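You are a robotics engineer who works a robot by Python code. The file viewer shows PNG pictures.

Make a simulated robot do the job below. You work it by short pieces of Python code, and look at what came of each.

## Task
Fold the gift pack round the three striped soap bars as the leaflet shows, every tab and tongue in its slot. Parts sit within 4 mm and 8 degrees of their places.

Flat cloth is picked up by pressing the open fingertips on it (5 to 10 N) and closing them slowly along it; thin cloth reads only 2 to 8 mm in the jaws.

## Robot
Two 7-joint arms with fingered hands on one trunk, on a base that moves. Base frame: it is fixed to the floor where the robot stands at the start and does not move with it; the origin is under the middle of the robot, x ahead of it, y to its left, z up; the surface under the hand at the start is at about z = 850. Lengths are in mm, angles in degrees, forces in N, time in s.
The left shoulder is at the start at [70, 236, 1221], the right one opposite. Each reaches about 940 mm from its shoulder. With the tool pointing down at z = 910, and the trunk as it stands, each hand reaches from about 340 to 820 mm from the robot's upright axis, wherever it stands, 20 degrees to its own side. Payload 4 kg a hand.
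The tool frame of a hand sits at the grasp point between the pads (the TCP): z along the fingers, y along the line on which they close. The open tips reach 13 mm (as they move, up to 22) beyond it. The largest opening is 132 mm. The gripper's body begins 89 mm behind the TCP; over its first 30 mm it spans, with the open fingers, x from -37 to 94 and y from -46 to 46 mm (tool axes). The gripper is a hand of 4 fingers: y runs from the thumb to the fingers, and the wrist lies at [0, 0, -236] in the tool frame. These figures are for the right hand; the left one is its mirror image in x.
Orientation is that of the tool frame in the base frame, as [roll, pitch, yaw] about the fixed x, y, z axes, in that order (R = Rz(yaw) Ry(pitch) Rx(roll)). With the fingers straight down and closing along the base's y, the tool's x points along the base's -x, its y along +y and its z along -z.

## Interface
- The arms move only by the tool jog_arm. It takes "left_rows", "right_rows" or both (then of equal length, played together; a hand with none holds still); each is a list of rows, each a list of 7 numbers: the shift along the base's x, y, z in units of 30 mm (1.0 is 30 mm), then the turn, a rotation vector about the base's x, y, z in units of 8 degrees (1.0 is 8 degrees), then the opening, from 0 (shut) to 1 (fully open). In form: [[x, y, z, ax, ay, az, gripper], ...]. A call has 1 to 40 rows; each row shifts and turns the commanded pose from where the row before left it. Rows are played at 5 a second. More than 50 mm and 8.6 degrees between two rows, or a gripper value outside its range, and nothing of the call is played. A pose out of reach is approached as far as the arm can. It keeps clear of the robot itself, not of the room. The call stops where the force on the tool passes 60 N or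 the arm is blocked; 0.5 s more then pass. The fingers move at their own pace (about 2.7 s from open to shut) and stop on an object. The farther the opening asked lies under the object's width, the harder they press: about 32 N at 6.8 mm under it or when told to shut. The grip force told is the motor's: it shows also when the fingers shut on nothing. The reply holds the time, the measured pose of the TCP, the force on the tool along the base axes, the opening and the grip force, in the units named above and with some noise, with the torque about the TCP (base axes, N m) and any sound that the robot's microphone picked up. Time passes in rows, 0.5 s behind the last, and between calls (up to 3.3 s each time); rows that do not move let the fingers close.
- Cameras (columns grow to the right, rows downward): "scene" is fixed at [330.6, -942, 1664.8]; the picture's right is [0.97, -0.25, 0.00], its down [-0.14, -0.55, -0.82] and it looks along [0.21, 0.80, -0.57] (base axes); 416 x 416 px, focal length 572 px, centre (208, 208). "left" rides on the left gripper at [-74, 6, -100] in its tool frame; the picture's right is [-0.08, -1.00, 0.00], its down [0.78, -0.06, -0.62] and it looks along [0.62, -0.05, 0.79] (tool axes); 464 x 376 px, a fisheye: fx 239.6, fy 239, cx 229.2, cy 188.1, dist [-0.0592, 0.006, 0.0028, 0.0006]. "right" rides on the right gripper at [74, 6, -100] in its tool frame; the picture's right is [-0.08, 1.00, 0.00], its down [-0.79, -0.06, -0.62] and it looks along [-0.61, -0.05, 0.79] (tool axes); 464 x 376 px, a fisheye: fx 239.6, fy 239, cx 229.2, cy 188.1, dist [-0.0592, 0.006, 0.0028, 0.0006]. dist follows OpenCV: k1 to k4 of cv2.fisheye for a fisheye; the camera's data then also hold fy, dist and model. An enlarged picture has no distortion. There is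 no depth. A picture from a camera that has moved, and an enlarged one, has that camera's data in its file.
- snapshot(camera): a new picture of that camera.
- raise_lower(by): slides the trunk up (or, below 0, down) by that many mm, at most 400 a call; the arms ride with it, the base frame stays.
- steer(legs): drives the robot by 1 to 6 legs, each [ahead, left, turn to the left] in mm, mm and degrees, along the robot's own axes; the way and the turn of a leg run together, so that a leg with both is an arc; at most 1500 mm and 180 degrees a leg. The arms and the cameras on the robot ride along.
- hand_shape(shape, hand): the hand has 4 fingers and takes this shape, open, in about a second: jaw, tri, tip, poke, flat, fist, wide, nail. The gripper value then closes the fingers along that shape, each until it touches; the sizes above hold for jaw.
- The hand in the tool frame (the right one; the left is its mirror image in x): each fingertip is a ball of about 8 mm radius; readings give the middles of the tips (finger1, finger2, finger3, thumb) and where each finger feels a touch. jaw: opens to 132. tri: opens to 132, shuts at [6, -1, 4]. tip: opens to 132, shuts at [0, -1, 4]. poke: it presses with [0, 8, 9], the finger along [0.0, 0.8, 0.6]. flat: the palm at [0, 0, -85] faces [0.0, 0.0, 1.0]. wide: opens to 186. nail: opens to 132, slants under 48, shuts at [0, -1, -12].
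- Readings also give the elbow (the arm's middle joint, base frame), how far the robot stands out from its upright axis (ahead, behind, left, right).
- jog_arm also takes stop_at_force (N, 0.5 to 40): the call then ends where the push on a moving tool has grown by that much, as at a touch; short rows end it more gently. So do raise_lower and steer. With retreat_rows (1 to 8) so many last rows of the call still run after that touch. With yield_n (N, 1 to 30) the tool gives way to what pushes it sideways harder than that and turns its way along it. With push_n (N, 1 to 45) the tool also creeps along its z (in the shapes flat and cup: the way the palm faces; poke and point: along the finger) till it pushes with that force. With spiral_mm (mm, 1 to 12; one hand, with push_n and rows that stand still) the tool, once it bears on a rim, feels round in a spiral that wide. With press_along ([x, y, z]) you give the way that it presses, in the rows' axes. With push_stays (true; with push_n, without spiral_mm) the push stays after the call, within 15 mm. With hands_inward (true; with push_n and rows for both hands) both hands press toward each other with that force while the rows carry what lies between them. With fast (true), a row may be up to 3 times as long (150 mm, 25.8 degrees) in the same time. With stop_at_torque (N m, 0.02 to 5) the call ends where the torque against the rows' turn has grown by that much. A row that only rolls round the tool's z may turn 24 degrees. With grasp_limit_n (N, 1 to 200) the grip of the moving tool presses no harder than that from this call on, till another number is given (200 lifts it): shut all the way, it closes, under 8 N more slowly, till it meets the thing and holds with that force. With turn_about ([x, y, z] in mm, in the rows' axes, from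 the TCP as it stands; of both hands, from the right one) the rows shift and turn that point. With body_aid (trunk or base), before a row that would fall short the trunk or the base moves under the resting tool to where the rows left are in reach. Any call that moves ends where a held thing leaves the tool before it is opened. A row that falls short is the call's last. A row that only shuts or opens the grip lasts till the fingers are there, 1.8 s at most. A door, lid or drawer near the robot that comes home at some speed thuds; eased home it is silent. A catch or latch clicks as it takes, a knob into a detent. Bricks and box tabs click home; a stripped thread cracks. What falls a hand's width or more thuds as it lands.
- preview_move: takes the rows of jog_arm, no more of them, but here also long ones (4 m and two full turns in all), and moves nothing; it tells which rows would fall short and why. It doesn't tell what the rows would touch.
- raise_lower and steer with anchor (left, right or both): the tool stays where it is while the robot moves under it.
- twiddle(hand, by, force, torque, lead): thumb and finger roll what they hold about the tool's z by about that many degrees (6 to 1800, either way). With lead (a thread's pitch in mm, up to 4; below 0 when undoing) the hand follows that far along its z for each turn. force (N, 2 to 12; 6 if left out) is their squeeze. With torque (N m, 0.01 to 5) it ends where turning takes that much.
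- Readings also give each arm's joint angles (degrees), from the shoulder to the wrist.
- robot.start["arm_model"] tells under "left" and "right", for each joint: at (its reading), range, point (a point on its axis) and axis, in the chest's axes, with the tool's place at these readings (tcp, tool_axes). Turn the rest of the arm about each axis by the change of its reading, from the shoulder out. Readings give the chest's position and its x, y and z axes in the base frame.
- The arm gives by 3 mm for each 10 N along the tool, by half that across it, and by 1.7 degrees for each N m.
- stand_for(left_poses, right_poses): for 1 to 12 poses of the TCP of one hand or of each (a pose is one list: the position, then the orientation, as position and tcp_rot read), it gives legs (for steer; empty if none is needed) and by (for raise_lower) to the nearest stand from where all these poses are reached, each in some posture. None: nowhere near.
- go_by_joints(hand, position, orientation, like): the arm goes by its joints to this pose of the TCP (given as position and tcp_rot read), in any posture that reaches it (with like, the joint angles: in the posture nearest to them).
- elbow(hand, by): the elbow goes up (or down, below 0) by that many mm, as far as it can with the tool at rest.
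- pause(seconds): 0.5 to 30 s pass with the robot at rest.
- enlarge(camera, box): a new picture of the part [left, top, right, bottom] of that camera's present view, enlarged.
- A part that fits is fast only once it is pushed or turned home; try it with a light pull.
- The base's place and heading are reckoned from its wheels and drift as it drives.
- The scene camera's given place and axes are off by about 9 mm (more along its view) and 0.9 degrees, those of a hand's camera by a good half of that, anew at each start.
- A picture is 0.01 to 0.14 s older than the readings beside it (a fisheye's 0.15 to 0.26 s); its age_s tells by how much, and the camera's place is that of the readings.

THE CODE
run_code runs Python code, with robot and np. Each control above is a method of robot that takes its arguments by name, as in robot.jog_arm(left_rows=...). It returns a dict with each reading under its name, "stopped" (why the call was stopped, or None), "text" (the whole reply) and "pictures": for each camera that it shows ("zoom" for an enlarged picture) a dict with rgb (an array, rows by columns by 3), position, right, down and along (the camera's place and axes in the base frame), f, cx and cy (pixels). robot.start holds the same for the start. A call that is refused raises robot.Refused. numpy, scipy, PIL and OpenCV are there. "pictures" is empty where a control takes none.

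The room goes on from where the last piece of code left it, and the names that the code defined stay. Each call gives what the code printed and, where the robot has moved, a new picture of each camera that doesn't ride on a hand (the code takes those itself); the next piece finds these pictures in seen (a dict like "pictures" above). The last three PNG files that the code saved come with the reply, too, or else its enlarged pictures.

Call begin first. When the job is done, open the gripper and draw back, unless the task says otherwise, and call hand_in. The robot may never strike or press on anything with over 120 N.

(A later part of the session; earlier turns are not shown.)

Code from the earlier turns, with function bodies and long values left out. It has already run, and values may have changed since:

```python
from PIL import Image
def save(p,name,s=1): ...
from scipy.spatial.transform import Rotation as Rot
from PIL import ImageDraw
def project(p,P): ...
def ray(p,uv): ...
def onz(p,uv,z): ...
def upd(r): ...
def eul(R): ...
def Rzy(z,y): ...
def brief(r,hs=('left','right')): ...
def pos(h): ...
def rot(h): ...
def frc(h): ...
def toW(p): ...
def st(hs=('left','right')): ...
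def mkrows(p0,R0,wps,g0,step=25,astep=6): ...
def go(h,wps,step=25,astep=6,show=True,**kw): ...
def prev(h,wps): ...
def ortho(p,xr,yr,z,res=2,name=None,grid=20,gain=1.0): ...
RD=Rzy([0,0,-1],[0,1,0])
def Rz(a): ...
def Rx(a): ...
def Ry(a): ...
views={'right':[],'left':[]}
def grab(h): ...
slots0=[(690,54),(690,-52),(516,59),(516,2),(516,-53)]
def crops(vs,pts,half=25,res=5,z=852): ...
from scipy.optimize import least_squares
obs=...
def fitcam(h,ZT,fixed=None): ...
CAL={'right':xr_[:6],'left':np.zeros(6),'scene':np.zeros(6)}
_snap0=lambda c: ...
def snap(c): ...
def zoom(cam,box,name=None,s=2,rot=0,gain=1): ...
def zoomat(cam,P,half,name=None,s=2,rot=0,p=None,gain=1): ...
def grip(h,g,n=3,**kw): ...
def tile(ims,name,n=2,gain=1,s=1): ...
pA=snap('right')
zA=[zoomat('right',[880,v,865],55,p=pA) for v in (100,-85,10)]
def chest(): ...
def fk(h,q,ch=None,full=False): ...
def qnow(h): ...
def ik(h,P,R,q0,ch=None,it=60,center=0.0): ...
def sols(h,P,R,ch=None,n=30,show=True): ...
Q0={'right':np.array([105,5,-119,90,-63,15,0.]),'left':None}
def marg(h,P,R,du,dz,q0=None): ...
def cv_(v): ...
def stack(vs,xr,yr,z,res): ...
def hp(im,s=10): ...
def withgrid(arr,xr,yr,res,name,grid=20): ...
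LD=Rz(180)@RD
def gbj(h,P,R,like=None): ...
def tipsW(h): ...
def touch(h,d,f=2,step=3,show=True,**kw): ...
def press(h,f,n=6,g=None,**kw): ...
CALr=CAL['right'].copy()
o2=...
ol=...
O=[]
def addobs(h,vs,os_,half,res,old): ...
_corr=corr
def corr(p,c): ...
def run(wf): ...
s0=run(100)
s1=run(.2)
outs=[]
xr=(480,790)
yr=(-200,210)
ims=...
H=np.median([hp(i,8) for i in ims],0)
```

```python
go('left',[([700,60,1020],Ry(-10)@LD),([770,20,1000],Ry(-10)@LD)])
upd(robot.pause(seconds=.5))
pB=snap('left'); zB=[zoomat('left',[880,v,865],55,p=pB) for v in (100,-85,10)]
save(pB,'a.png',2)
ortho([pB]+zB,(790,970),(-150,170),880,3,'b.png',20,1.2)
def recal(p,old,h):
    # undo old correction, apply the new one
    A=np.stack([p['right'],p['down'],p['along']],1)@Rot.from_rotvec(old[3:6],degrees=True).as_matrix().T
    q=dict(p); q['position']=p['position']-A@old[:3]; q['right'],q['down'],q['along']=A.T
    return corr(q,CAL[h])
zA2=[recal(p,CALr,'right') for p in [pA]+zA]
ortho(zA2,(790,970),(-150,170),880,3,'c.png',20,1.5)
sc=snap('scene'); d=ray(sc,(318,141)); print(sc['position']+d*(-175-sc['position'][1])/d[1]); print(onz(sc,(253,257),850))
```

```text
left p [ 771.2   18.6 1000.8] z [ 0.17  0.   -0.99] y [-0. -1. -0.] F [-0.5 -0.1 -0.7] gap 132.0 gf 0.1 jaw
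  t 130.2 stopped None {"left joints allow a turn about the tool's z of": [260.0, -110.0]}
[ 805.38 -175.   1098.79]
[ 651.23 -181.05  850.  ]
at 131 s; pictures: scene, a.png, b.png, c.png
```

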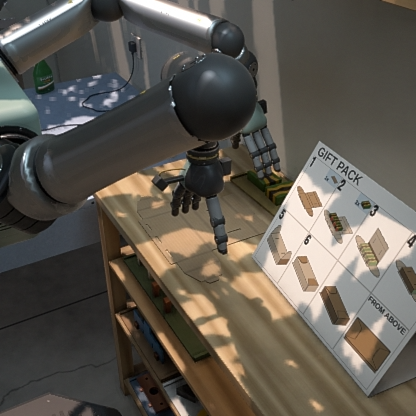

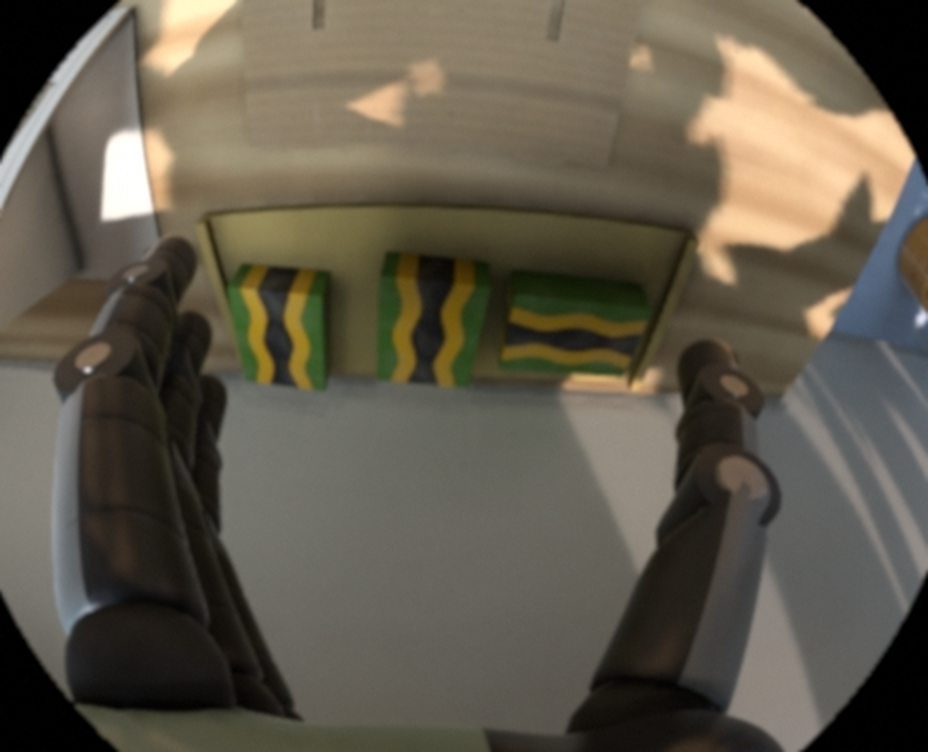

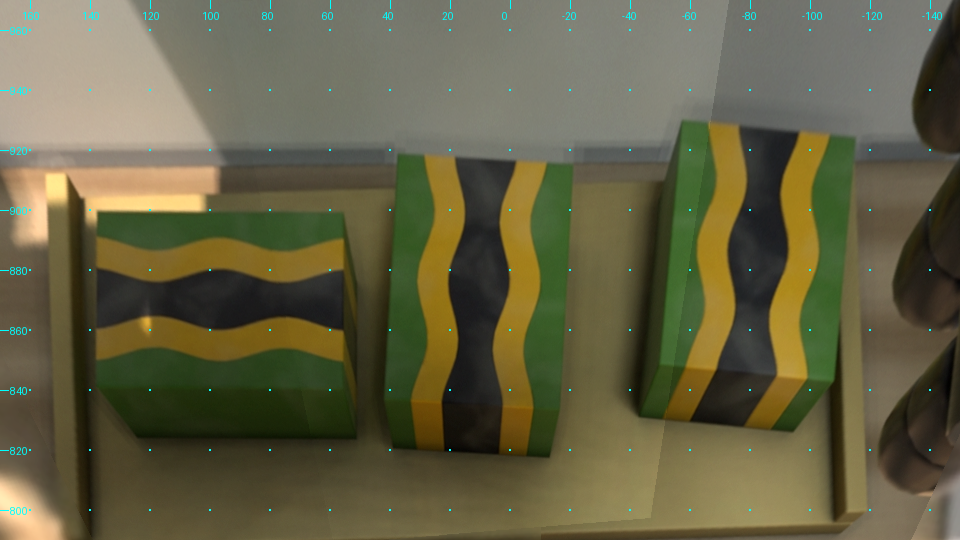

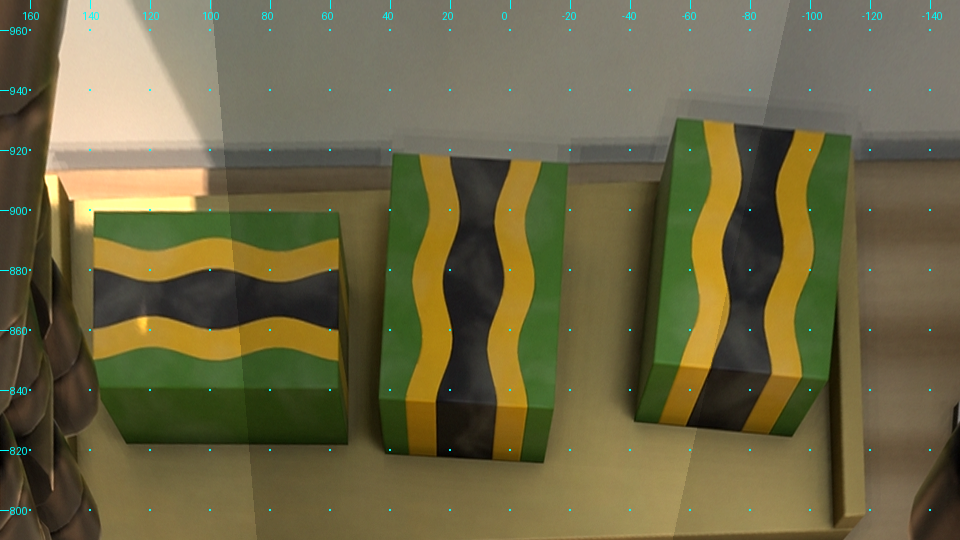

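```python
Q0['left']=np.array([105,20,-119,95,-63,11,70.])
for h,P,R in [('right',[886,-82,876],Rz(-5)@Ry(-15)@RD),('right',[886,-82,876],Rz(-5)@Ry(-20)@RD),('right',[880,-82,940],Rz(-5)@Ry(-20)@RD),
              ('left',[886,-82,876],Rz(-5)@Ry(-25)@LD),('left',[880,-82,876],Rz(-5)@Ry(-30)@LD),('left',[876,11,876],Ry(-15)@LD),('left',[876,11,876],Ry(-20)@LD),('left',[870,97,876],Ry(-12)@LD),('left',[870,97,876],Ry(-15)@LD)]:
    m,q,pts=marg(h,P,R,0,0); print(h,P,round(m),q.round(0),pts[3:].round(0).tolist())
# leaflet corner by two views
d1=ray(sc,(318,141)); print(d1)
save(snap('right'),'a.png',2)
```

```text
right [886, -82, 876] 16 [  94.   -7. -131.   30.  -59.   25.   54.] [[533.0, -171.0, 1224.0], [782.0, -53.0, 1166.0], [825.0, -77.0, 1104.0], [839.0, -78.0, 1051.0]]
right [886, -82, 876] 20 [  92.    1. -111.   40.  -64.    2.   48.] [[539.0, -213.0, 1221.0], [777.0, -70.0, 1171.0], [805.0, -75.0, 1098.0], [824.0, -77.0, 1046.0]]
right [880, -82, 940] 19 [ 101.    2. -116.   48.  -65.    9.   55.] [[536.0, -225.0, 1272.0], [765.0, -65.0, 1232.0], [799.0, -75.0, 1162.0], [818.0, -77.0, 1110.0]]
left [886, -82, 876] -21 [  91.  -23. -144.   24.  -46.   27.   65.] [[504.0, 80.0, 1204.0], [734.0, -71.0, 1140.0], [793.0, -60.0, 1090.0], [816.0, -61.0, 1041.0]]
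left [880, -82, 876] 12 [ 76. -11. -68.  33. -58. -42.  17.] [[519.0, 141.0, 1150.0], [750.0, -20.0, 1139.0], [762.0, -72.0, 1081.0], [790.0, -74.0, 1033.0]]
left [876, 11, 876] 7 [  94.  -15. -140.   28.  -53.   33.   60.] [[522.0, 122.0, 1222.0], [762.0, -11.0, 1158.0], [815.0, 11.0, 1104.0], [829.0, 11.0, 1051.0]]
left [876, 11, 876] 16 [  92.   -7. -115.   35.  -62.    7.   48.] [[532.0, 159.0, 1219.0], [762.0, 5.0, 1169.0], [795.0, 11.0, 1098.0], [814.0, 11.0, 1046.0]]
left [870, 97, 876] 21 [  95.   -2. -125.   36.  -62.   22.   46.] [[538.0, 198.0, 1234.0], [785.0, 76.0, 1174.0], [821.0, 97.0, 1107.0], [832.0, 97.0, 1053.0]]
left [870, 97, 876] 21 [  94.    3. -116.   43.  -63.   11.   45.] [[539.0, 224.0, 1234.0], [778.0, 86.0, 1176.0], [809.0, 97.0, 1104.0], [823.0, 97.0, 1051.0]]
[ 0.59  0.66 -0.46]
at 131 s; pictures: a.png
```

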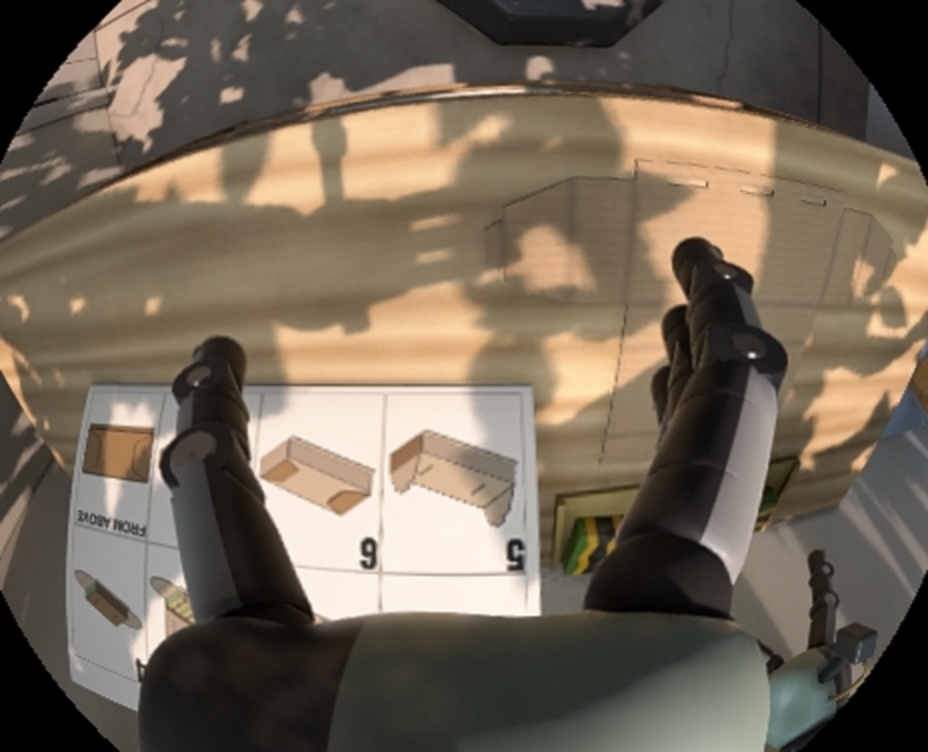

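```python
def fine(h,P,R=None,tol=.8,n=3,**kw):
    for i in range(n):
        if np.linalg.norm(pos(h)-P)<tol and (R is None or np.linalg.norm(Rot.from_matrix(R@rot(h).T).as_rotvec(degrees=True))<.6): break
        r=go(h,[(P,R)],show=False,**kw)
    st((h,))
go('left',[([680,200,1020],LD),([620,260,1020],LD)])
Rs1=Rz(-5.1)@Ry(-16)@RD
go('right',[([560,-70,1020],RD,.58),([760,-60,990],Rs1),([850,-70,945],Rs1)])
upd(robot.pause(seconds=.5))
p=snap('right'); save(p,'a.png',2); print(qnow('right'),tipsW('right'))
zoomat('scene',pos('right')+[0,0,60],70,'b.png')
```

```text
left p [ 618.1  262.7 1017.5] z [-0.  0. -1.] y [ 0. -1. -0.] F [-0.3  0.5  0. ] gap 132.0 gf 0.0 jaw
  t 134.3 stopped None {"left joints allow a turn about the tool's z of": [240.0, -110.0]}
right p [851.6 -69.3 946.4] z [ 0.28 -0.03 -0.96] y [ 0.09  1.   -0.  ] F [-0.  -0.5  0.6] gap 76.7 gf 0.0 jaw
  t 138.9 stopped None {"right joints allow a turn about the tool's z of": [130.0, -250.0]}
[ 108.     2.  -126.3   58.3  -60.1   18.8   65.8] [[ 836.12  -21.44  935.17]
 [ 857.67  -23.16  941.07]
 [ 878.91  -24.66  947.72]
 [ 849.32 -116.59  942.53]]
at 139 s; pictures: scene, a.png, b.png
```

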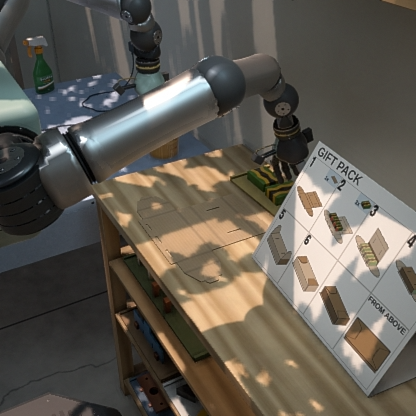

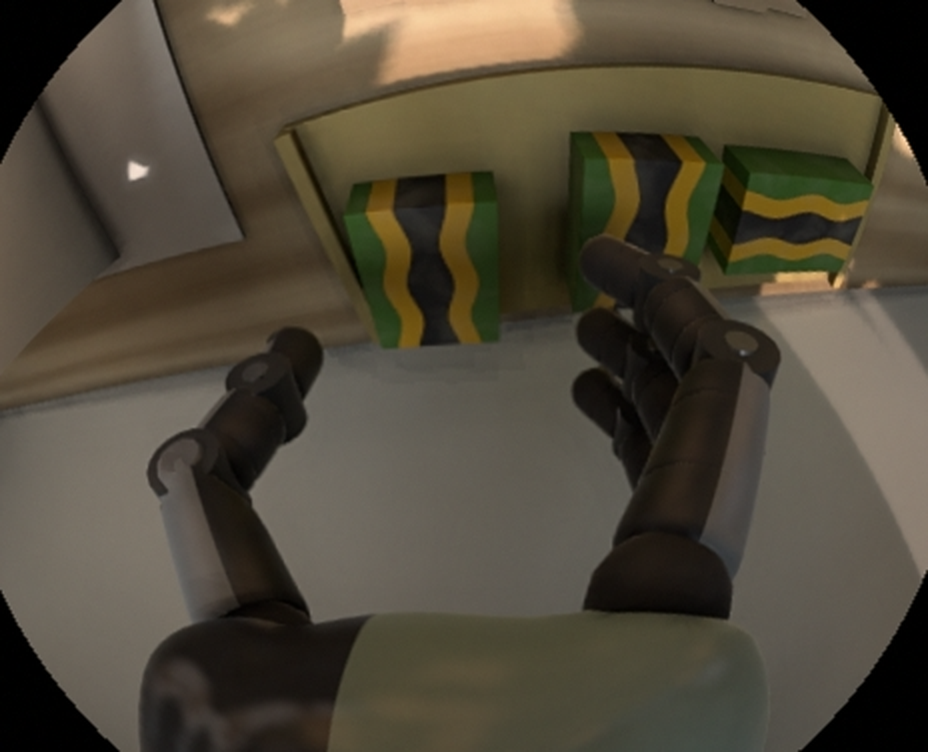

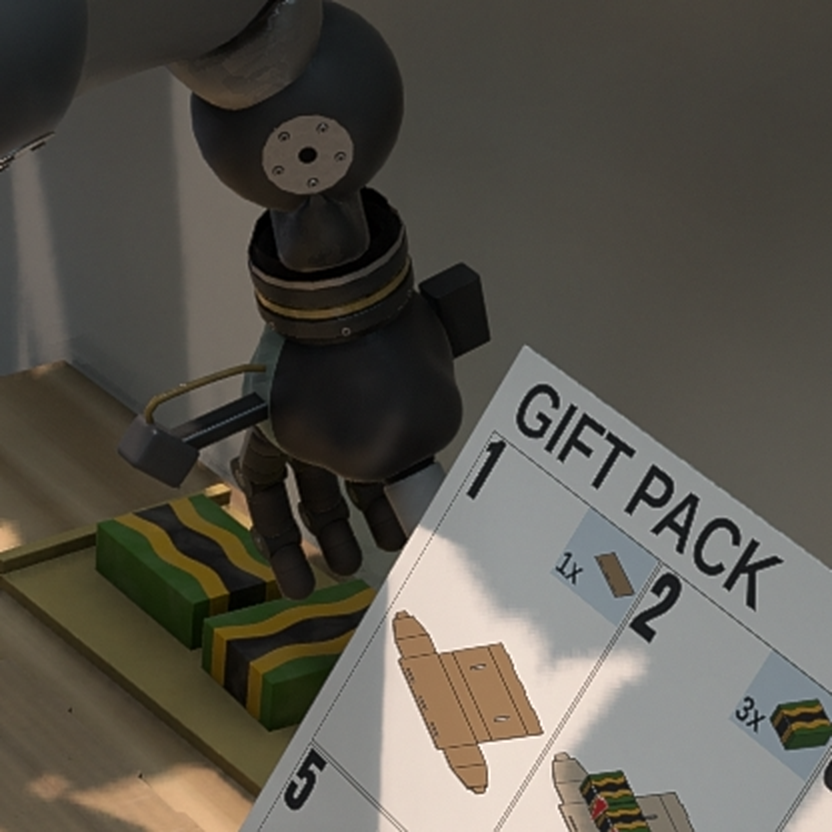

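```python
go('right',[([880,-81,905],Rs1,.56)],step=10)
fine('right',np.array([882,-81.3,900]),Rs1)
r=go('right',[([884,-81.5,879],Rs1)],step=3,stop_at_force=3)
print(tipsW('right'))
p=snap('right'); save(p,'a.png',2)
```

```text
right p [883.5 -78.3 904. ] z [ 0.28 -0.03 -0.96] y [0.09 1.   0.  ] F [ 0.6 -0.2 -0.8] gap 74.2 gf 0.0 jaw
  t 141.2 stopped None {"right joints allow a turn about the tool's z of": [150.0, -240.0]}
right p [882.1 -81.8 901. ] z [ 0.28 -0.03 -0.96] y [0.09 1.   0.  ] F [-0.5 -0.5  0.2] gap 74.2 gf 0.1 jaw
  t 143.6 stopped None {"right joints allow a turn about the tool's z of": [150.0, -240.0]}
right p [883.4 -83.8 880.6] z [ 0.28 -0.02 -0.96] y [0.09 1.   0.  ] F [ 0.4 -0.7  0.3] gap 74.1 gf 0.2 jaw
  t 146.1 stopped stopped in row 8 (right hand): the force on the tool changed by as much as was asked; the commanded pose now lies on the row's line, as far along as the tool got {'right_touch': [[27.8, 45.9, 14.7], None, None, None], "right joints allow a turn about the tool's z of": [150.0, -240.0], 'stopped in row 8 (right hand)': "the force on the tool changed by as much as was asked; the commanded pose now lies on the row's line, as far along as the tool got"}
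[[ 866.45  -37.46  869.64]
 [ 889.36  -39.45  876.13]
 [ 911.86  -41.39  882.29]
 [ 880.41 -130.01  876.8 ]]
at 146 s; pictures: scene, a.png
```

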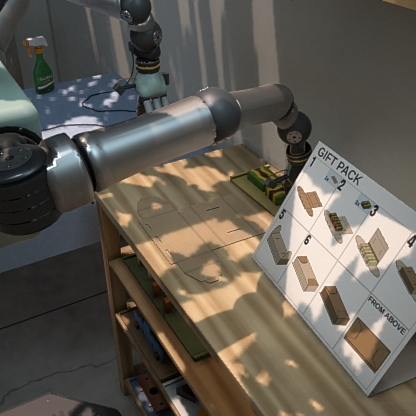

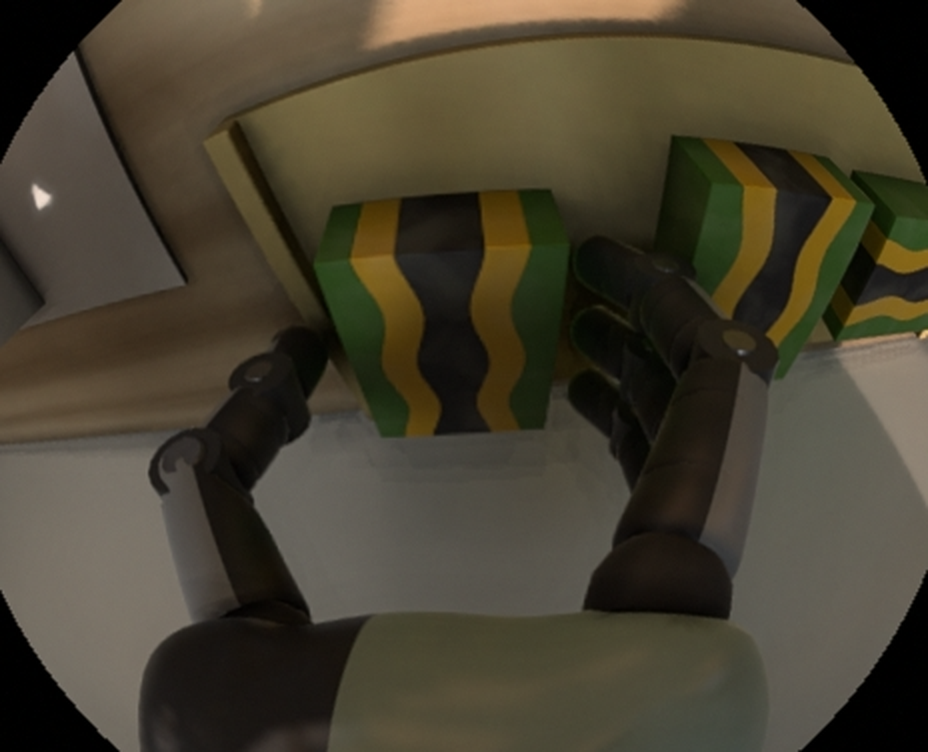

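```python
def tri(obs_):
    A=np.zeros((3,3)); b=np.zeros(3)
    for o,d in obs_:
        d=d/np.linalg.norm(d); M=np.eye(3)-np.outer(d,d); A+=M; b+=M@o
    P=np.linalg.solve(A,b); return P,[round(float(np.linalg.norm(np.cross(P-o,d/np.linalg.norm(d)))),1) for o,d in obs_]
def rp(p,uv,s=2): return (p['position'],ray(p,((uv[0]+.5)/s-.5,(uv[1]+.5)/s-.5)))
for uv,xl,xr_2 in [((570,241),(661,364),(655,364)),((316,262),(833,381),(828,380)),((546,429),(681,120),(677,118)),((380,436),(855,137),(851,135)),((551,189),(640,415),(635,421))]:
    PL=np.array([970-xl[1]/3,170-xl[0]/3,880]); PR=np.array([970-xr_2[1]/3,170-xr_2[0]/3,880])
    print(tri([rp(p,uv),(pB['position'],PL-pB['position']),(zA2[0]['position'],PR-zA2[0]['position'])]))
```

```text
(array([844.51, -47.91, 884.64]), [0.4, 0.9, 0.9])
(array([831.55, -98.54, 894.49]), [0.3, 0.4, 0.4])
(array([925.58, -55.01, 883.87]), [0.1, 0.7, 0.7])
(array([ 923.63, -113.96,  880.84]), [0.3, 0.6, 0.9])
(array([845.71, -47.94, 860.04]), [0.1, 0.9, 0.9])
at 146 s; pictures: none, as the robot has not moved
```

```python
fine('right',np.array([881,-79.5,882.5]),Rs1)
r=grip('right',0,1,grasp_limit_n=15); r=grip('right',0,4); st(('right',)); print(tipsW('right'))
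Pg=pos('right'); Rg=rot('right')
go('right',[(Pg+[-2,0,15],None)],step=4)
go('right',[(Pg+[-15,5,50],None)],step=10)
upd(robot.pause(seconds=1)); st(('right',))
p=snap('right'); save(p,'a.png',2)
```

```text
right p [882.1 -79.8 882.9] z [ 0.27 -0.02 -0.96] y [0.09 1.   0.  ] F [ 0.9  1.1 -0.3] gap 74.0 gf 0.0 jaw
  t 148.1 stopped None {"right joints allow a turn about the tool's z of": [150.0, -240.0]}
right p [881.8 -80.7 882.3] z [ 0.27 -0.02 -0.96] y [0.09 1.   0.  ] F [ 0.1  0.8 -0.1] gap 52.9 gf 14.7 jaw
  t 150.7 stopped None {'left_mean force': [-0.13, -0.08, 0.02], 'right_mean force': [-0.12, -0.08, -0.13], 'right_touch': [[22.9, 28.1, 4.8], [0.3, 28.3, 4.3], [-23.3, 27.5, 5.3], [0.3, -30.0, 2.8]], "right joints allow a turn about the tool's z of": [150.0, -240.0]}
[[ 863.25  -45.74  871.91]
 [ 886.05  -46.51  877.71]
 [ 907.95  -50.31  884.26]
 [ 878.46 -117.41  879.55]]
right p [880.6 -81.2 898.7] z [ 0.27 -0.02 -0.96] y [0.09 1.   0.  ] F [-0.5  0.1 -1.2] gap 52.9 gf 14.8 jaw
  t 151.8 stopped None {'right_touch': [[22.9, 27.6, 5.7], [0.1, 28.4, 4.5], [-23.6, 28.2, 5.9], [-0.3, -29.8, 2.4]], "right joints allow a turn about the tool's z of": [150.0, -240.0]}
right p [865.5 -74.1 933.1] z [ 0.27 -0.02 -0.96] y [0.09 1.   0.  ] F [ 0.6 -0.4 -1.4] gap 52.9 gf 15.3 jaw
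  t 153.0 stopped None {'right_touch': [[23.3, 28.1, 5.0], [0.1, 28.0, 4.7], [-22.7, 27.8, 5.7], [-0.3, -30.4, 3.3]], "right joints allow a turn about the tool's z of": [140.0, -250.0]}
right p [865.8 -74.4 932.8] z [ 0.27 -0.02 -0.96] y [0.09 1.   0.  ] F [ 0.8  0.2 -0.4] gap 52.9 gf 15.0 jaw
  t 154.0 stopped None {'left_mean force': [-0.03, 0.4, 0.06], 'right_mean force': [-0.33, 0.2, -1.43], 'right_touch': [[22.4, 28.0, 4.6], [0.1, 28.1, 4.8], [-23.2, 28.0, 5.9], [-0.2, -30.7, 2.5]]}
at 154 s; pictures: scene, a.png
```

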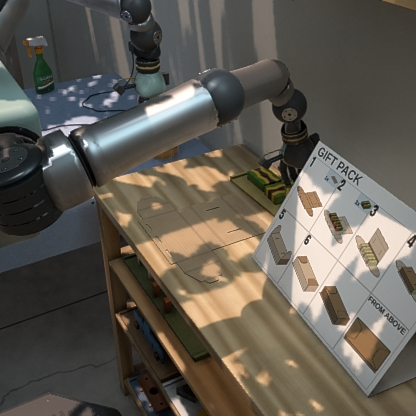

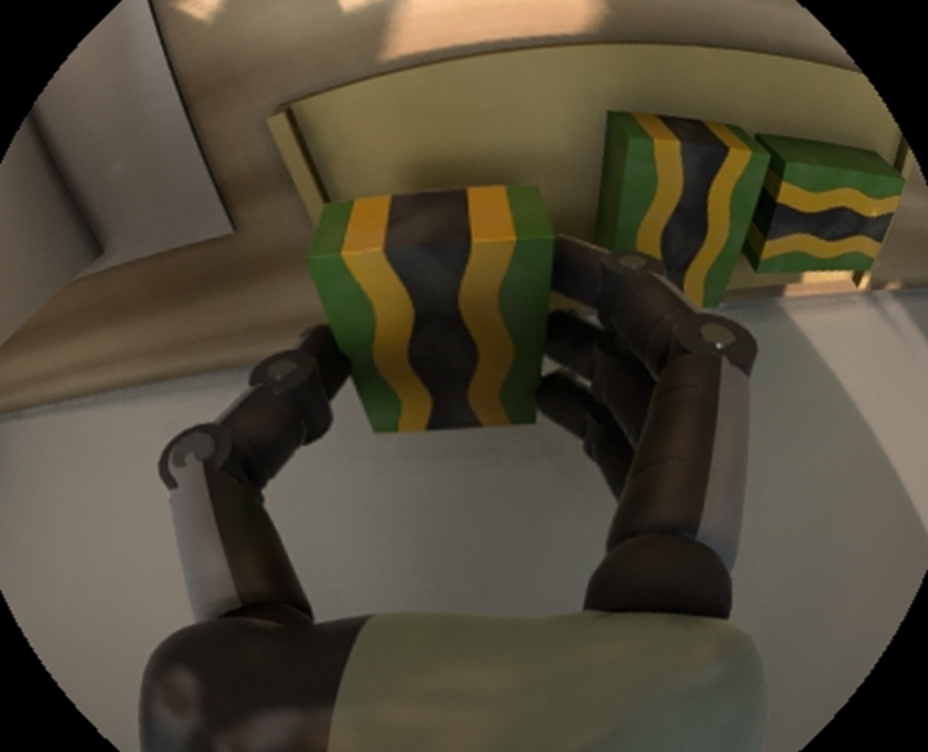

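```python
SL,SW,SH=80.4,57.1,25
def pnp(p,pts,uvs,P0,R0,s=2):
    pts=np.array(pts,float); uvs=(np.array(uvs,float)+.5)/s-.5
    def res(x): return (project(p,P0+x[:3]+pts@(Rot.from_rotvec(x[3:],degrees=True).as_matrix()@R0).T)-uvs).ravel()
    r=least_squares(res,np.zeros(6)); x=r.x
    R=Rot.from_rotvec(x[3:],degrees=True).as_matrix()@R0
    print('pnp',P0+x[:3],Rot.from_matrix(R).as_euler('xyz',degrees=True),'rms px',np.sqrt(np.mean(r.fun**2)).round(2))
    return P0+x[:3],R
a,b=SL/2,SW/2
Ps,Rs=pnp(p,[(-a,b,0),(-a,-b,0),(a,b,0),(a,-b,0),(-a,b,-SH),(-a,-b,-SH)],[(553,236),(309,256),(536,423),(373,432),(539,186),(325,203)],pos('right'),np.eye(3))
def target(h,Ps,Rs,Pt,Rt):
    dR=Rt@Rs.T; return np.array(Pt)+dR@(pos(h)-Ps), dR@rot(h)
YB=-0.65
def bl(a,b,z=853): return np.r_[(np.array([556.5,7.0,0])+Rz(YB)@np.array([a,b,0]))[:2],z]
Pt,Rt=target('right',Ps,Rs,bl(0,-60.7,878),Rz(YB)); print(Pt,Rt)
go('right',[([740,-60,945],None),(Pt+[0,0,50],Rt)],step=15)
go('right',[(Pt+[0,0,12],Rt)],step=8); fine('right',Pt+[0,0,10],Rt)
p=snap('right'); save(p,'a.png',2)
```

```text
pnp [868.5  -78.02 933.11] [-0.41 -0.57 -5.86] rms px 0.73
[552.83 -50.37 877.74] [[-0.97 -0.    0.26]
 [ 0.    1.    0.01]
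 [-0.26  0.01 -0.97]]
right p [553.3 -52.8 928.2] z [ 0.26  0.   -0.97] y [0. 1. 0.] F [ 0.8  0.4 -0.6] gap 52.9 gf 15.3 jaw
  t 159.2 stopped None {'right_touch': [[23.1, 28.1, 5.3], [0.8, 27.7, 5.0], [-22.9, 28.1, 5.5], [-0.4, -30.5, 3.4]], "right joints allow a turn about the tool's z of": [60.0, -290.0]}
right p [553.2 -48.2 887.8] z [ 0.26  0.01 -0.96] y [0.   1.   0.01] F [-0.6 -0.7 -1.9] gap 52.9 gf 15.2 jaw
  t 160.6 stopped None {'right_touch': [[23.1, 27.1, 4.2], [0.0, 27.7, 4.4], [-22.9, 28.0, 6.0], [-0.3, -30.1, 2.3]], "right joints allow a turn about the tool's z of": [60.0, -290.0]}
right p [552.6 -50.4 887.5] z [ 0.26  0.01 -0.97] y [-0.01  1.    0.01] F [-0.7  0.3 -1.9] gap 53.2 gf 15.3 jaw
  t 162.1 stopped None {'right_touch': [[23.4, 27.9, 5.3], [-0.4, 27.7, 5.0], [-23.1, 27.5, 6.1], [0.2, -29.9, 3.3]], "right joints allow a turn about the tool's z of": [60.0, -290.0]}
at 162 s; pictures: scene, a.png
```

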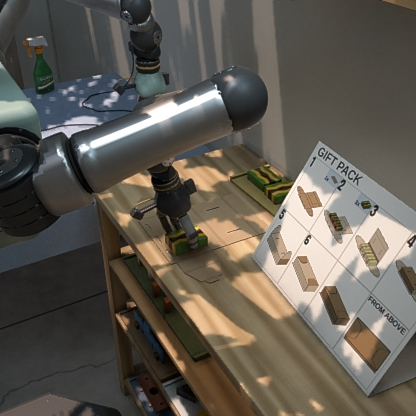

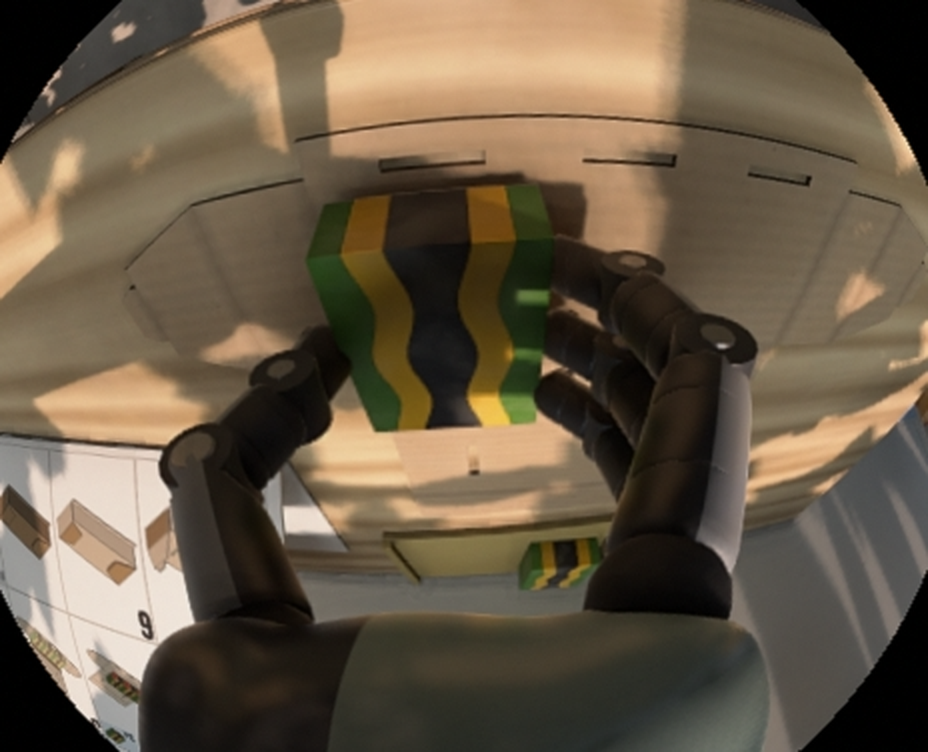

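```python
def oz(p,uv,z,s=2): return onz(p,((uv[0]+.5)/s-.5,(uv[1]+.5)/s-.5),z)
print(np.mean([oz(p,uv,853) for uv in [(378,159),(485,151),(486,162),(380,171)]],0), np.mean([oz(p,uv,853) for uv in [(583,150),(677,154),(675,166),(583,161)]],0))
Ps,Rs=pnp(p,[(-a,b,0),(-a,-b,0),(a,b,0),(a,-b,0),(-a,b,-SH),(-a,-b,-SH)],[(553,234),(308,255),(535,422),(373,431),(538,184),(324,202)],pos('right'),np.eye(3))
r=go('right',[(Pt+[0,0,-3],Rt)],step=1.5,stop_at_force=2.5)
upd(robot.pause(seconds=.6)); st(('right',))
p=snap('right'); Ps,Rs=pnp(p,[(-a,b,0),(-a,-b,0),(a,b,0),(a,-b,0),(-a,b,-SH),(-a,-b,-SH)],[(553,234),(308,255),(535,422),(373,431),(538,184),(324,202)],pos('right'),np.eye(3)); print(bl(0,-60.7))
save(p,'a.png',2)
```

```text
[510.07 -51.   853.  ] [510.38   6.35 853.  ]
pnp [554.54 -52.15 886.91] [-0.25 -0.02 -0.4 ] rms px 0.64
right p [553.8 -50.9 877.8] z [ 0.26  0.01 -0.96] y [0.   1.   0.01] F [-0.1 -0.7 -0.5] gap 53.2 gf 15.4 jaw
  t 164.6 stopped stopped in row 9 (right hand): the force on the tool changed by as much as was asked; the commanded pose now lies on the row's line, as far along as the tool got {'right_touch': [[22.8, 27.9, 5.4], [-0.2, 27.5, 5.2], [-22.6, 27.5, 5.5], [0.3, -30.3, 3.2]], "right joints allow a turn about the tool's z of": [60.0, -290.0], 'stopped in row 9 (right hand)': "the force on the tool changed by as much as was asked; the commanded pose now lies on the row's line, as far along as the tool got"}
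right p [553.6 -50.7 877.9] z [ 0.26  0.01 -0.96] y [0.   1.   0.01] F [-0.3  0.2 -0.8] gap 53.2 gf 15.0 jaw
  t 165.2 stopped None {'left_mean force': [0.15, -0.06, -0.29], 'right_mean force': [-0.26, -0.14, -0.05], 'right_touch': [[23.0, 28.0, 5.6], [0.1, 27.8, 4.9], [-23.1, 28.1, 5.9], [0.1, -30.0, 3.3]]}
pnp [554.67 -51.56 877.22] [-0.39  0.1  -0.92] rms px 0.64
[555.81 -53.7  853.  ]
at 165 s; pictures: scene, a.png
```

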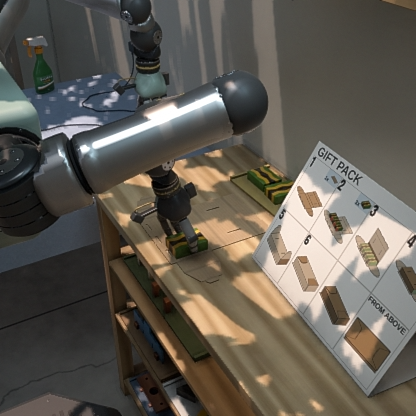

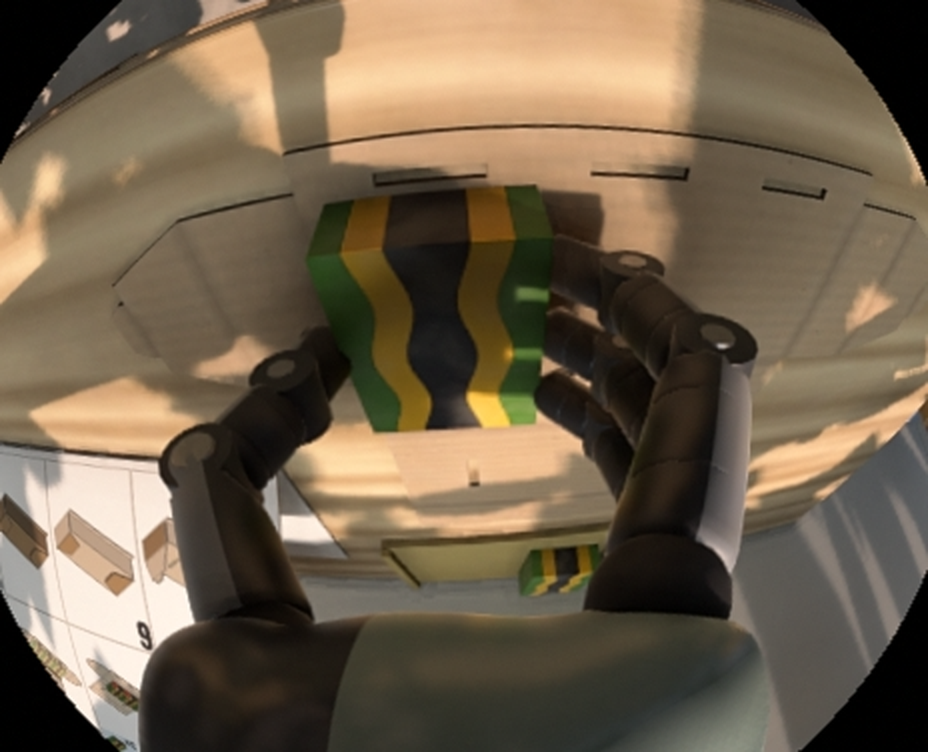

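```python
def soaprel(h,cor,slotuv,slotb,p=None):
    pass
P1=pos('right')+[1.1,-2.9,0]
go('right',[(pos('right')+[0,0,3],None)],step=2)
fine('right',P1+[0,0,3],Rt,tol=.6,n=4)
r=go('right',[(P1+[0,0,-2],Rt)],step=1,stop_at_force=2.5)
upd(robot.pause(seconds=.6)); st(('right',))
p=snap('right'); Ps,Rs=pnp(p,[(-a,b,0),(-a,-b,0),(a,b,0),(a,-b,0),(-a,b,-SH),(-a,-b,-SH)],[(553,234),(308,255),(535,422),(373,431),(538,184),(324,202)],pos('right'),np.eye(3))
z=zoomat('right',[512,-53,853],70,p=p)
ortho([p,z],(490,530),(-110,30),853,8,'a.png',10)
```

```text
right p [553.  -50.4 880.6] z [ 0.26  0.01 -0.96] y [0.   1.   0.01] F [ 0.1 -0.2 -1.8] gap 53.2 gf 15.0 jaw
  t 166.1 stopped None {'right_touch': [[23.1, 27.8, 4.5], [-0.5, 27.5, 4.8], [-22.5, 27.8, 5.4], [0.3, -30.4, 3.1]], "right joints allow a turn about the tool's z of": [60.0, -290.0]}
right p [555.5 -52.6 880.8] z [ 0.25  0.01 -0.97] y [-0.    1.    0.01] F [-0.7 -0.1 -0.6] gap 53.2 gf 14.7 jaw
  t 168.1 stopped None {'right_touch': [[23.1, 27.4, 5.2], [0.2, 28.2, 4.9], [-23.0, 28.3, 6.0], [0.0, -30.1, 3.6]], "right joints allow a turn about the tool's z of": [70.0, -290.0]}
right p [553.5 -53.3 876.8] z [ 0.26  0.01 -0.96] y [-0.    1.    0.01] F [-0.3  0.7 -0.6] gap 53.2 gf 14.7 jaw
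  t 170.0 stopped stopped in row 6 (right hand): the force on the tool changed by as much as was asked; the commanded pose now lies on the row's line, as far along as the tool got {'right_touch': [[23.0, 28.0, 4.7], [0.3, 28.1, 4.8], [-23.1, 28.1, 5.4], [-0.6, -30.5, 3.1]], "right joints allow a turn about the tool's z of": [70.0, -290.0], 'stopped in row 6 (right hand)': "the force on the tool changed by as much as was asked; the commanded pose now lies on the row's line, as far along as the tool got"}
right p [553.7 -53.3 876.9] z [ 0.26  0.01 -0.96] y [-0.    1.    0.01] F [-0.3 -0.6 -0.4] gap 53.2 gf 14.9 jaw
  t 170.6 stopped None {'left_mean force': [-0.26, 0.02, -0.2], 'right_mean force': [-0.6, 0.19, -0.09], 'right_touch': [[23.3, 27.5, 4.5], [0.1, 28.0, 5.3], [-23.0, 27.9, 6.2], [0.0, -30.4, 2.8]]}
pnp [555.57 -54.06 877.6 ] [-0.32 -0.07 -0.69] rms px 0.64
at 171 s; pictures: scene, a.png
```

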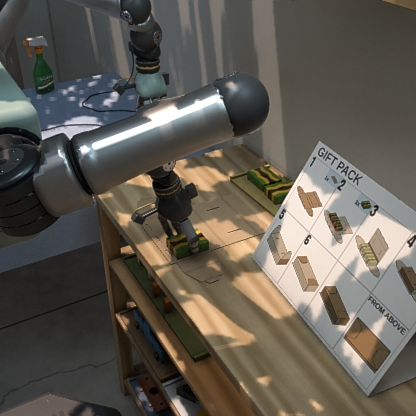

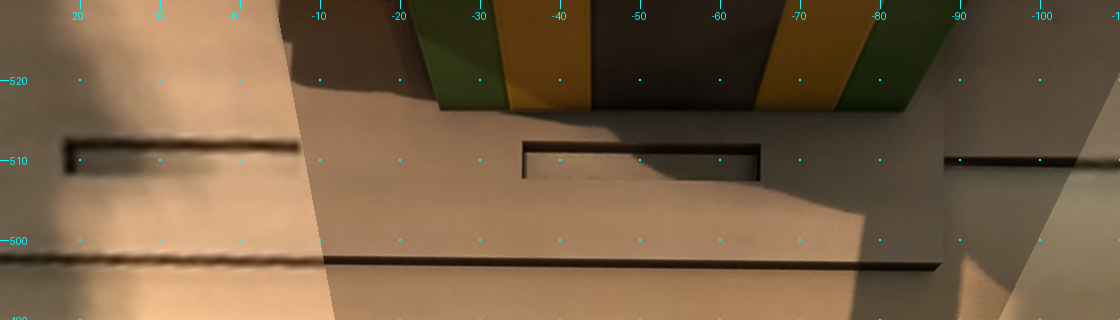

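```python
grip('right',.56,1); grip('right',.56,2); st(('right',))
go('right',[(pos('right')+[0,0,50],None)],step=10)
go('right',[([540,-200,1000],RD)])
Rs2=Rz(-3)@Ry(-17)@LD
go('left',[([680,100,1000],LD,.56),([780,20,970],Rs2),([850,11,930],Rs2)])
upd(robot.pause(seconds=.5))
p=snap('left'); save(p,'a.png',2); print(qnow('left'),tipsW('left'))
zz=[zoomat('left',[870,v,875],80,p=p) for v in (95,30)]
ortho([p]+zz,(810,930),(-50,160),884,4,'b.png',10,1.2)
```

```text
right p [553.8 -53.3 877. ] z [ 0.26  0.01 -0.96] y [-0.    1.    0.01] F [0.8 0.2 0. ] gap 73.9 gf 0.0 jaw
  t 172.6 stopped None {'left_mean force': [0.1, 0.08, -0.08], 'right_mean force': [0.31, 0.13, 0.52], "right joints allow a turn about the tool's z of": [70.0, -290.0]}
right p [556.1 -54.2 927.4] z [ 0.26  0.01 -0.96] y [-0.    1.    0.01] F [-0.2 -0.6 -1.2] gap 73.9 gf 0.1 jaw
  t 174.1 stopped None {"right joints allow a turn about the tool's z of": [60.0, -280.0]}
right p [ 537.7 -197.8 1000.2] z [ 0.  0. -1.] y [0. 1. 0.] F [0.7 0.5 0. ] gap 73.9 gf 0.1 jaw
  t 176.1 stopped None {"right joints allow a turn about the tool's z of": [90.0, -260.0]}
left p [851.5   9.9 931.3] z [ 0.29 -0.02 -0.95] y [-0.06 -1.    0.  ] F [-0.7  0.4  0.2] gap 73.6 gf 0.1 jaw
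  t 180.6 stopped None {"left joints allow a turn about the tool's z of": [250.0, -140.0]}
[ 105.5   -4.  -126.    53.4  -57.8   19.3   60.6] [[828.23 -34.05 918.84]
 [850.02 -33.76 926.4 ]
 [873.11 -36.46 933.59]
 [855.64  56.57 927.92]]
at 181 s; pictures: scene, a.png, b.png
```

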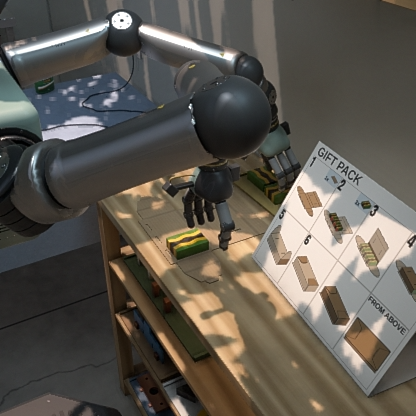

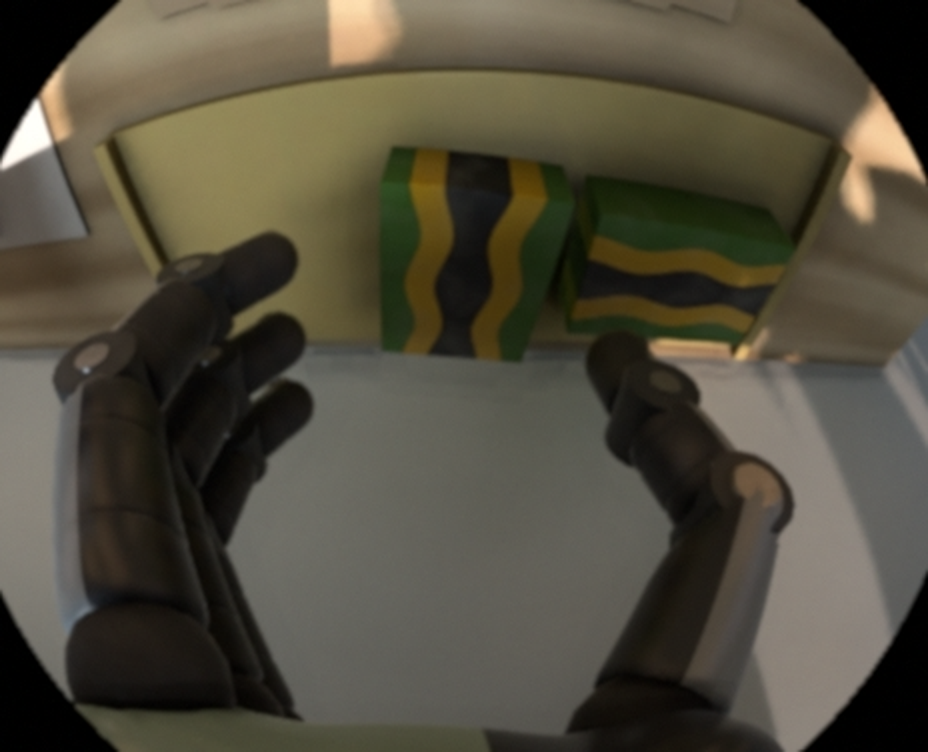

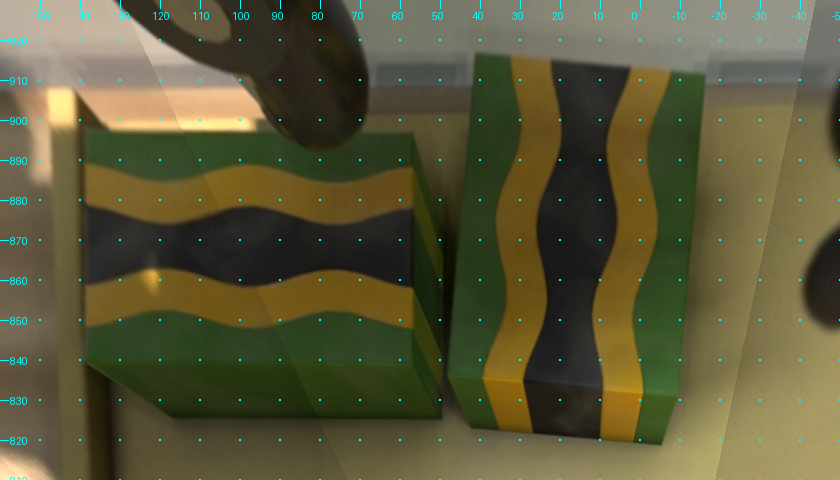

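```python
Rs2=Rz(-4.8)@Ry(-16)@LD
go('left',[([869,4.5,908],Rs2)],step=8); fine('left',np.array([869,4.5,905]),Rs2); print(tipsW('left'))
r=go('left',[([869.5,4.5,888],Rs2)],step=1.5,stop_at_force=2); print(tipsW('left'))
save(snap('left'),'a.png',2)
r=go('left',[(pos('left')+[-1,-15,0],Rs2)],step=2,stop_at_force=6); print(tipsW('left'))
p=snap('left'); save(p,'b.png',2)
zz=[zoomat('left',[870,v,875],80,p=p) for v in (95,20)]
ortho([p]+zz,(810,930),(-60,150),884,4,'c.png',10,1.2)
```

```text
left p [867.6   4.9 907.3] z [ 0.28 -0.02 -0.96] y [-0.08 -1.   -0.  ] F [ 0.3 -0.2  0.2] gap 73.6 gf 0.1 jaw
  t 183.1 stopped None {"left joints allow a turn about the tool's z of": [240.0, -160.0]}
left p [867.5   5.1 903.9] z [ 0.28 -0.02 -0.96] y [-0.08 -1.    0.  ] F [-0.3 -0.4  0.6] gap 73.6 gf 0.0 jaw
  t 184.8 stopped None {"left joints allow a turn about the tool's z of": [240.0, -160.0]}
[[843.01 -38.31 891.76]
 [864.94 -38.49 898.91]
 [888.11 -41.67 905.65]
 [872.44  51.71 900.57]]
left p [867.4   4.  897.9] z [ 0.28 -0.02 -0.96] y [-0.08 -1.   -0.  ] F [0.8 0.7 1. ] gap 73.6 gf 0.0 jaw
  t 186.4 stopped stopped in row 5 (left hand): the force on the tool changed by as much as was asked; the commanded pose now lies on the row's line, as far along as the tool got {'left_touch': [None, None, None, [-6.2, -51.3, 13.2]], "left joints allow a turn about the tool's z of": [240.0, -160.0], 'stopped in row 5 (left hand)': "the force on the tool changed by as much as was asked; the commanded pose now lies on the row's line, as far along as the tool got"}
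[[842.89 -39.27 885.69]
 [864.82 -39.49 892.83]
 [887.98 -42.72 899.57]
 [872.43  50.69 894.65]]
left p [868.5  -8.7 899.4] z [ 0.28 -0.02 -0.96] y [-0.09 -1.   -0.  ] F [ 0.5 -1.   0.2] gap 73.8 gf 0.1 jaw
  t 188.5 stopped None {"left joints allow a turn about the tool's z of": [240.0, -140.0]}
[[843.75 -51.83 887.15]
 [865.66 -52.21 894.34]
 [888.79 -55.59 901.11]
 [873.91  37.92 896.15]]
at 189 s; pictures: scene, a.png, b.png, c.png
```

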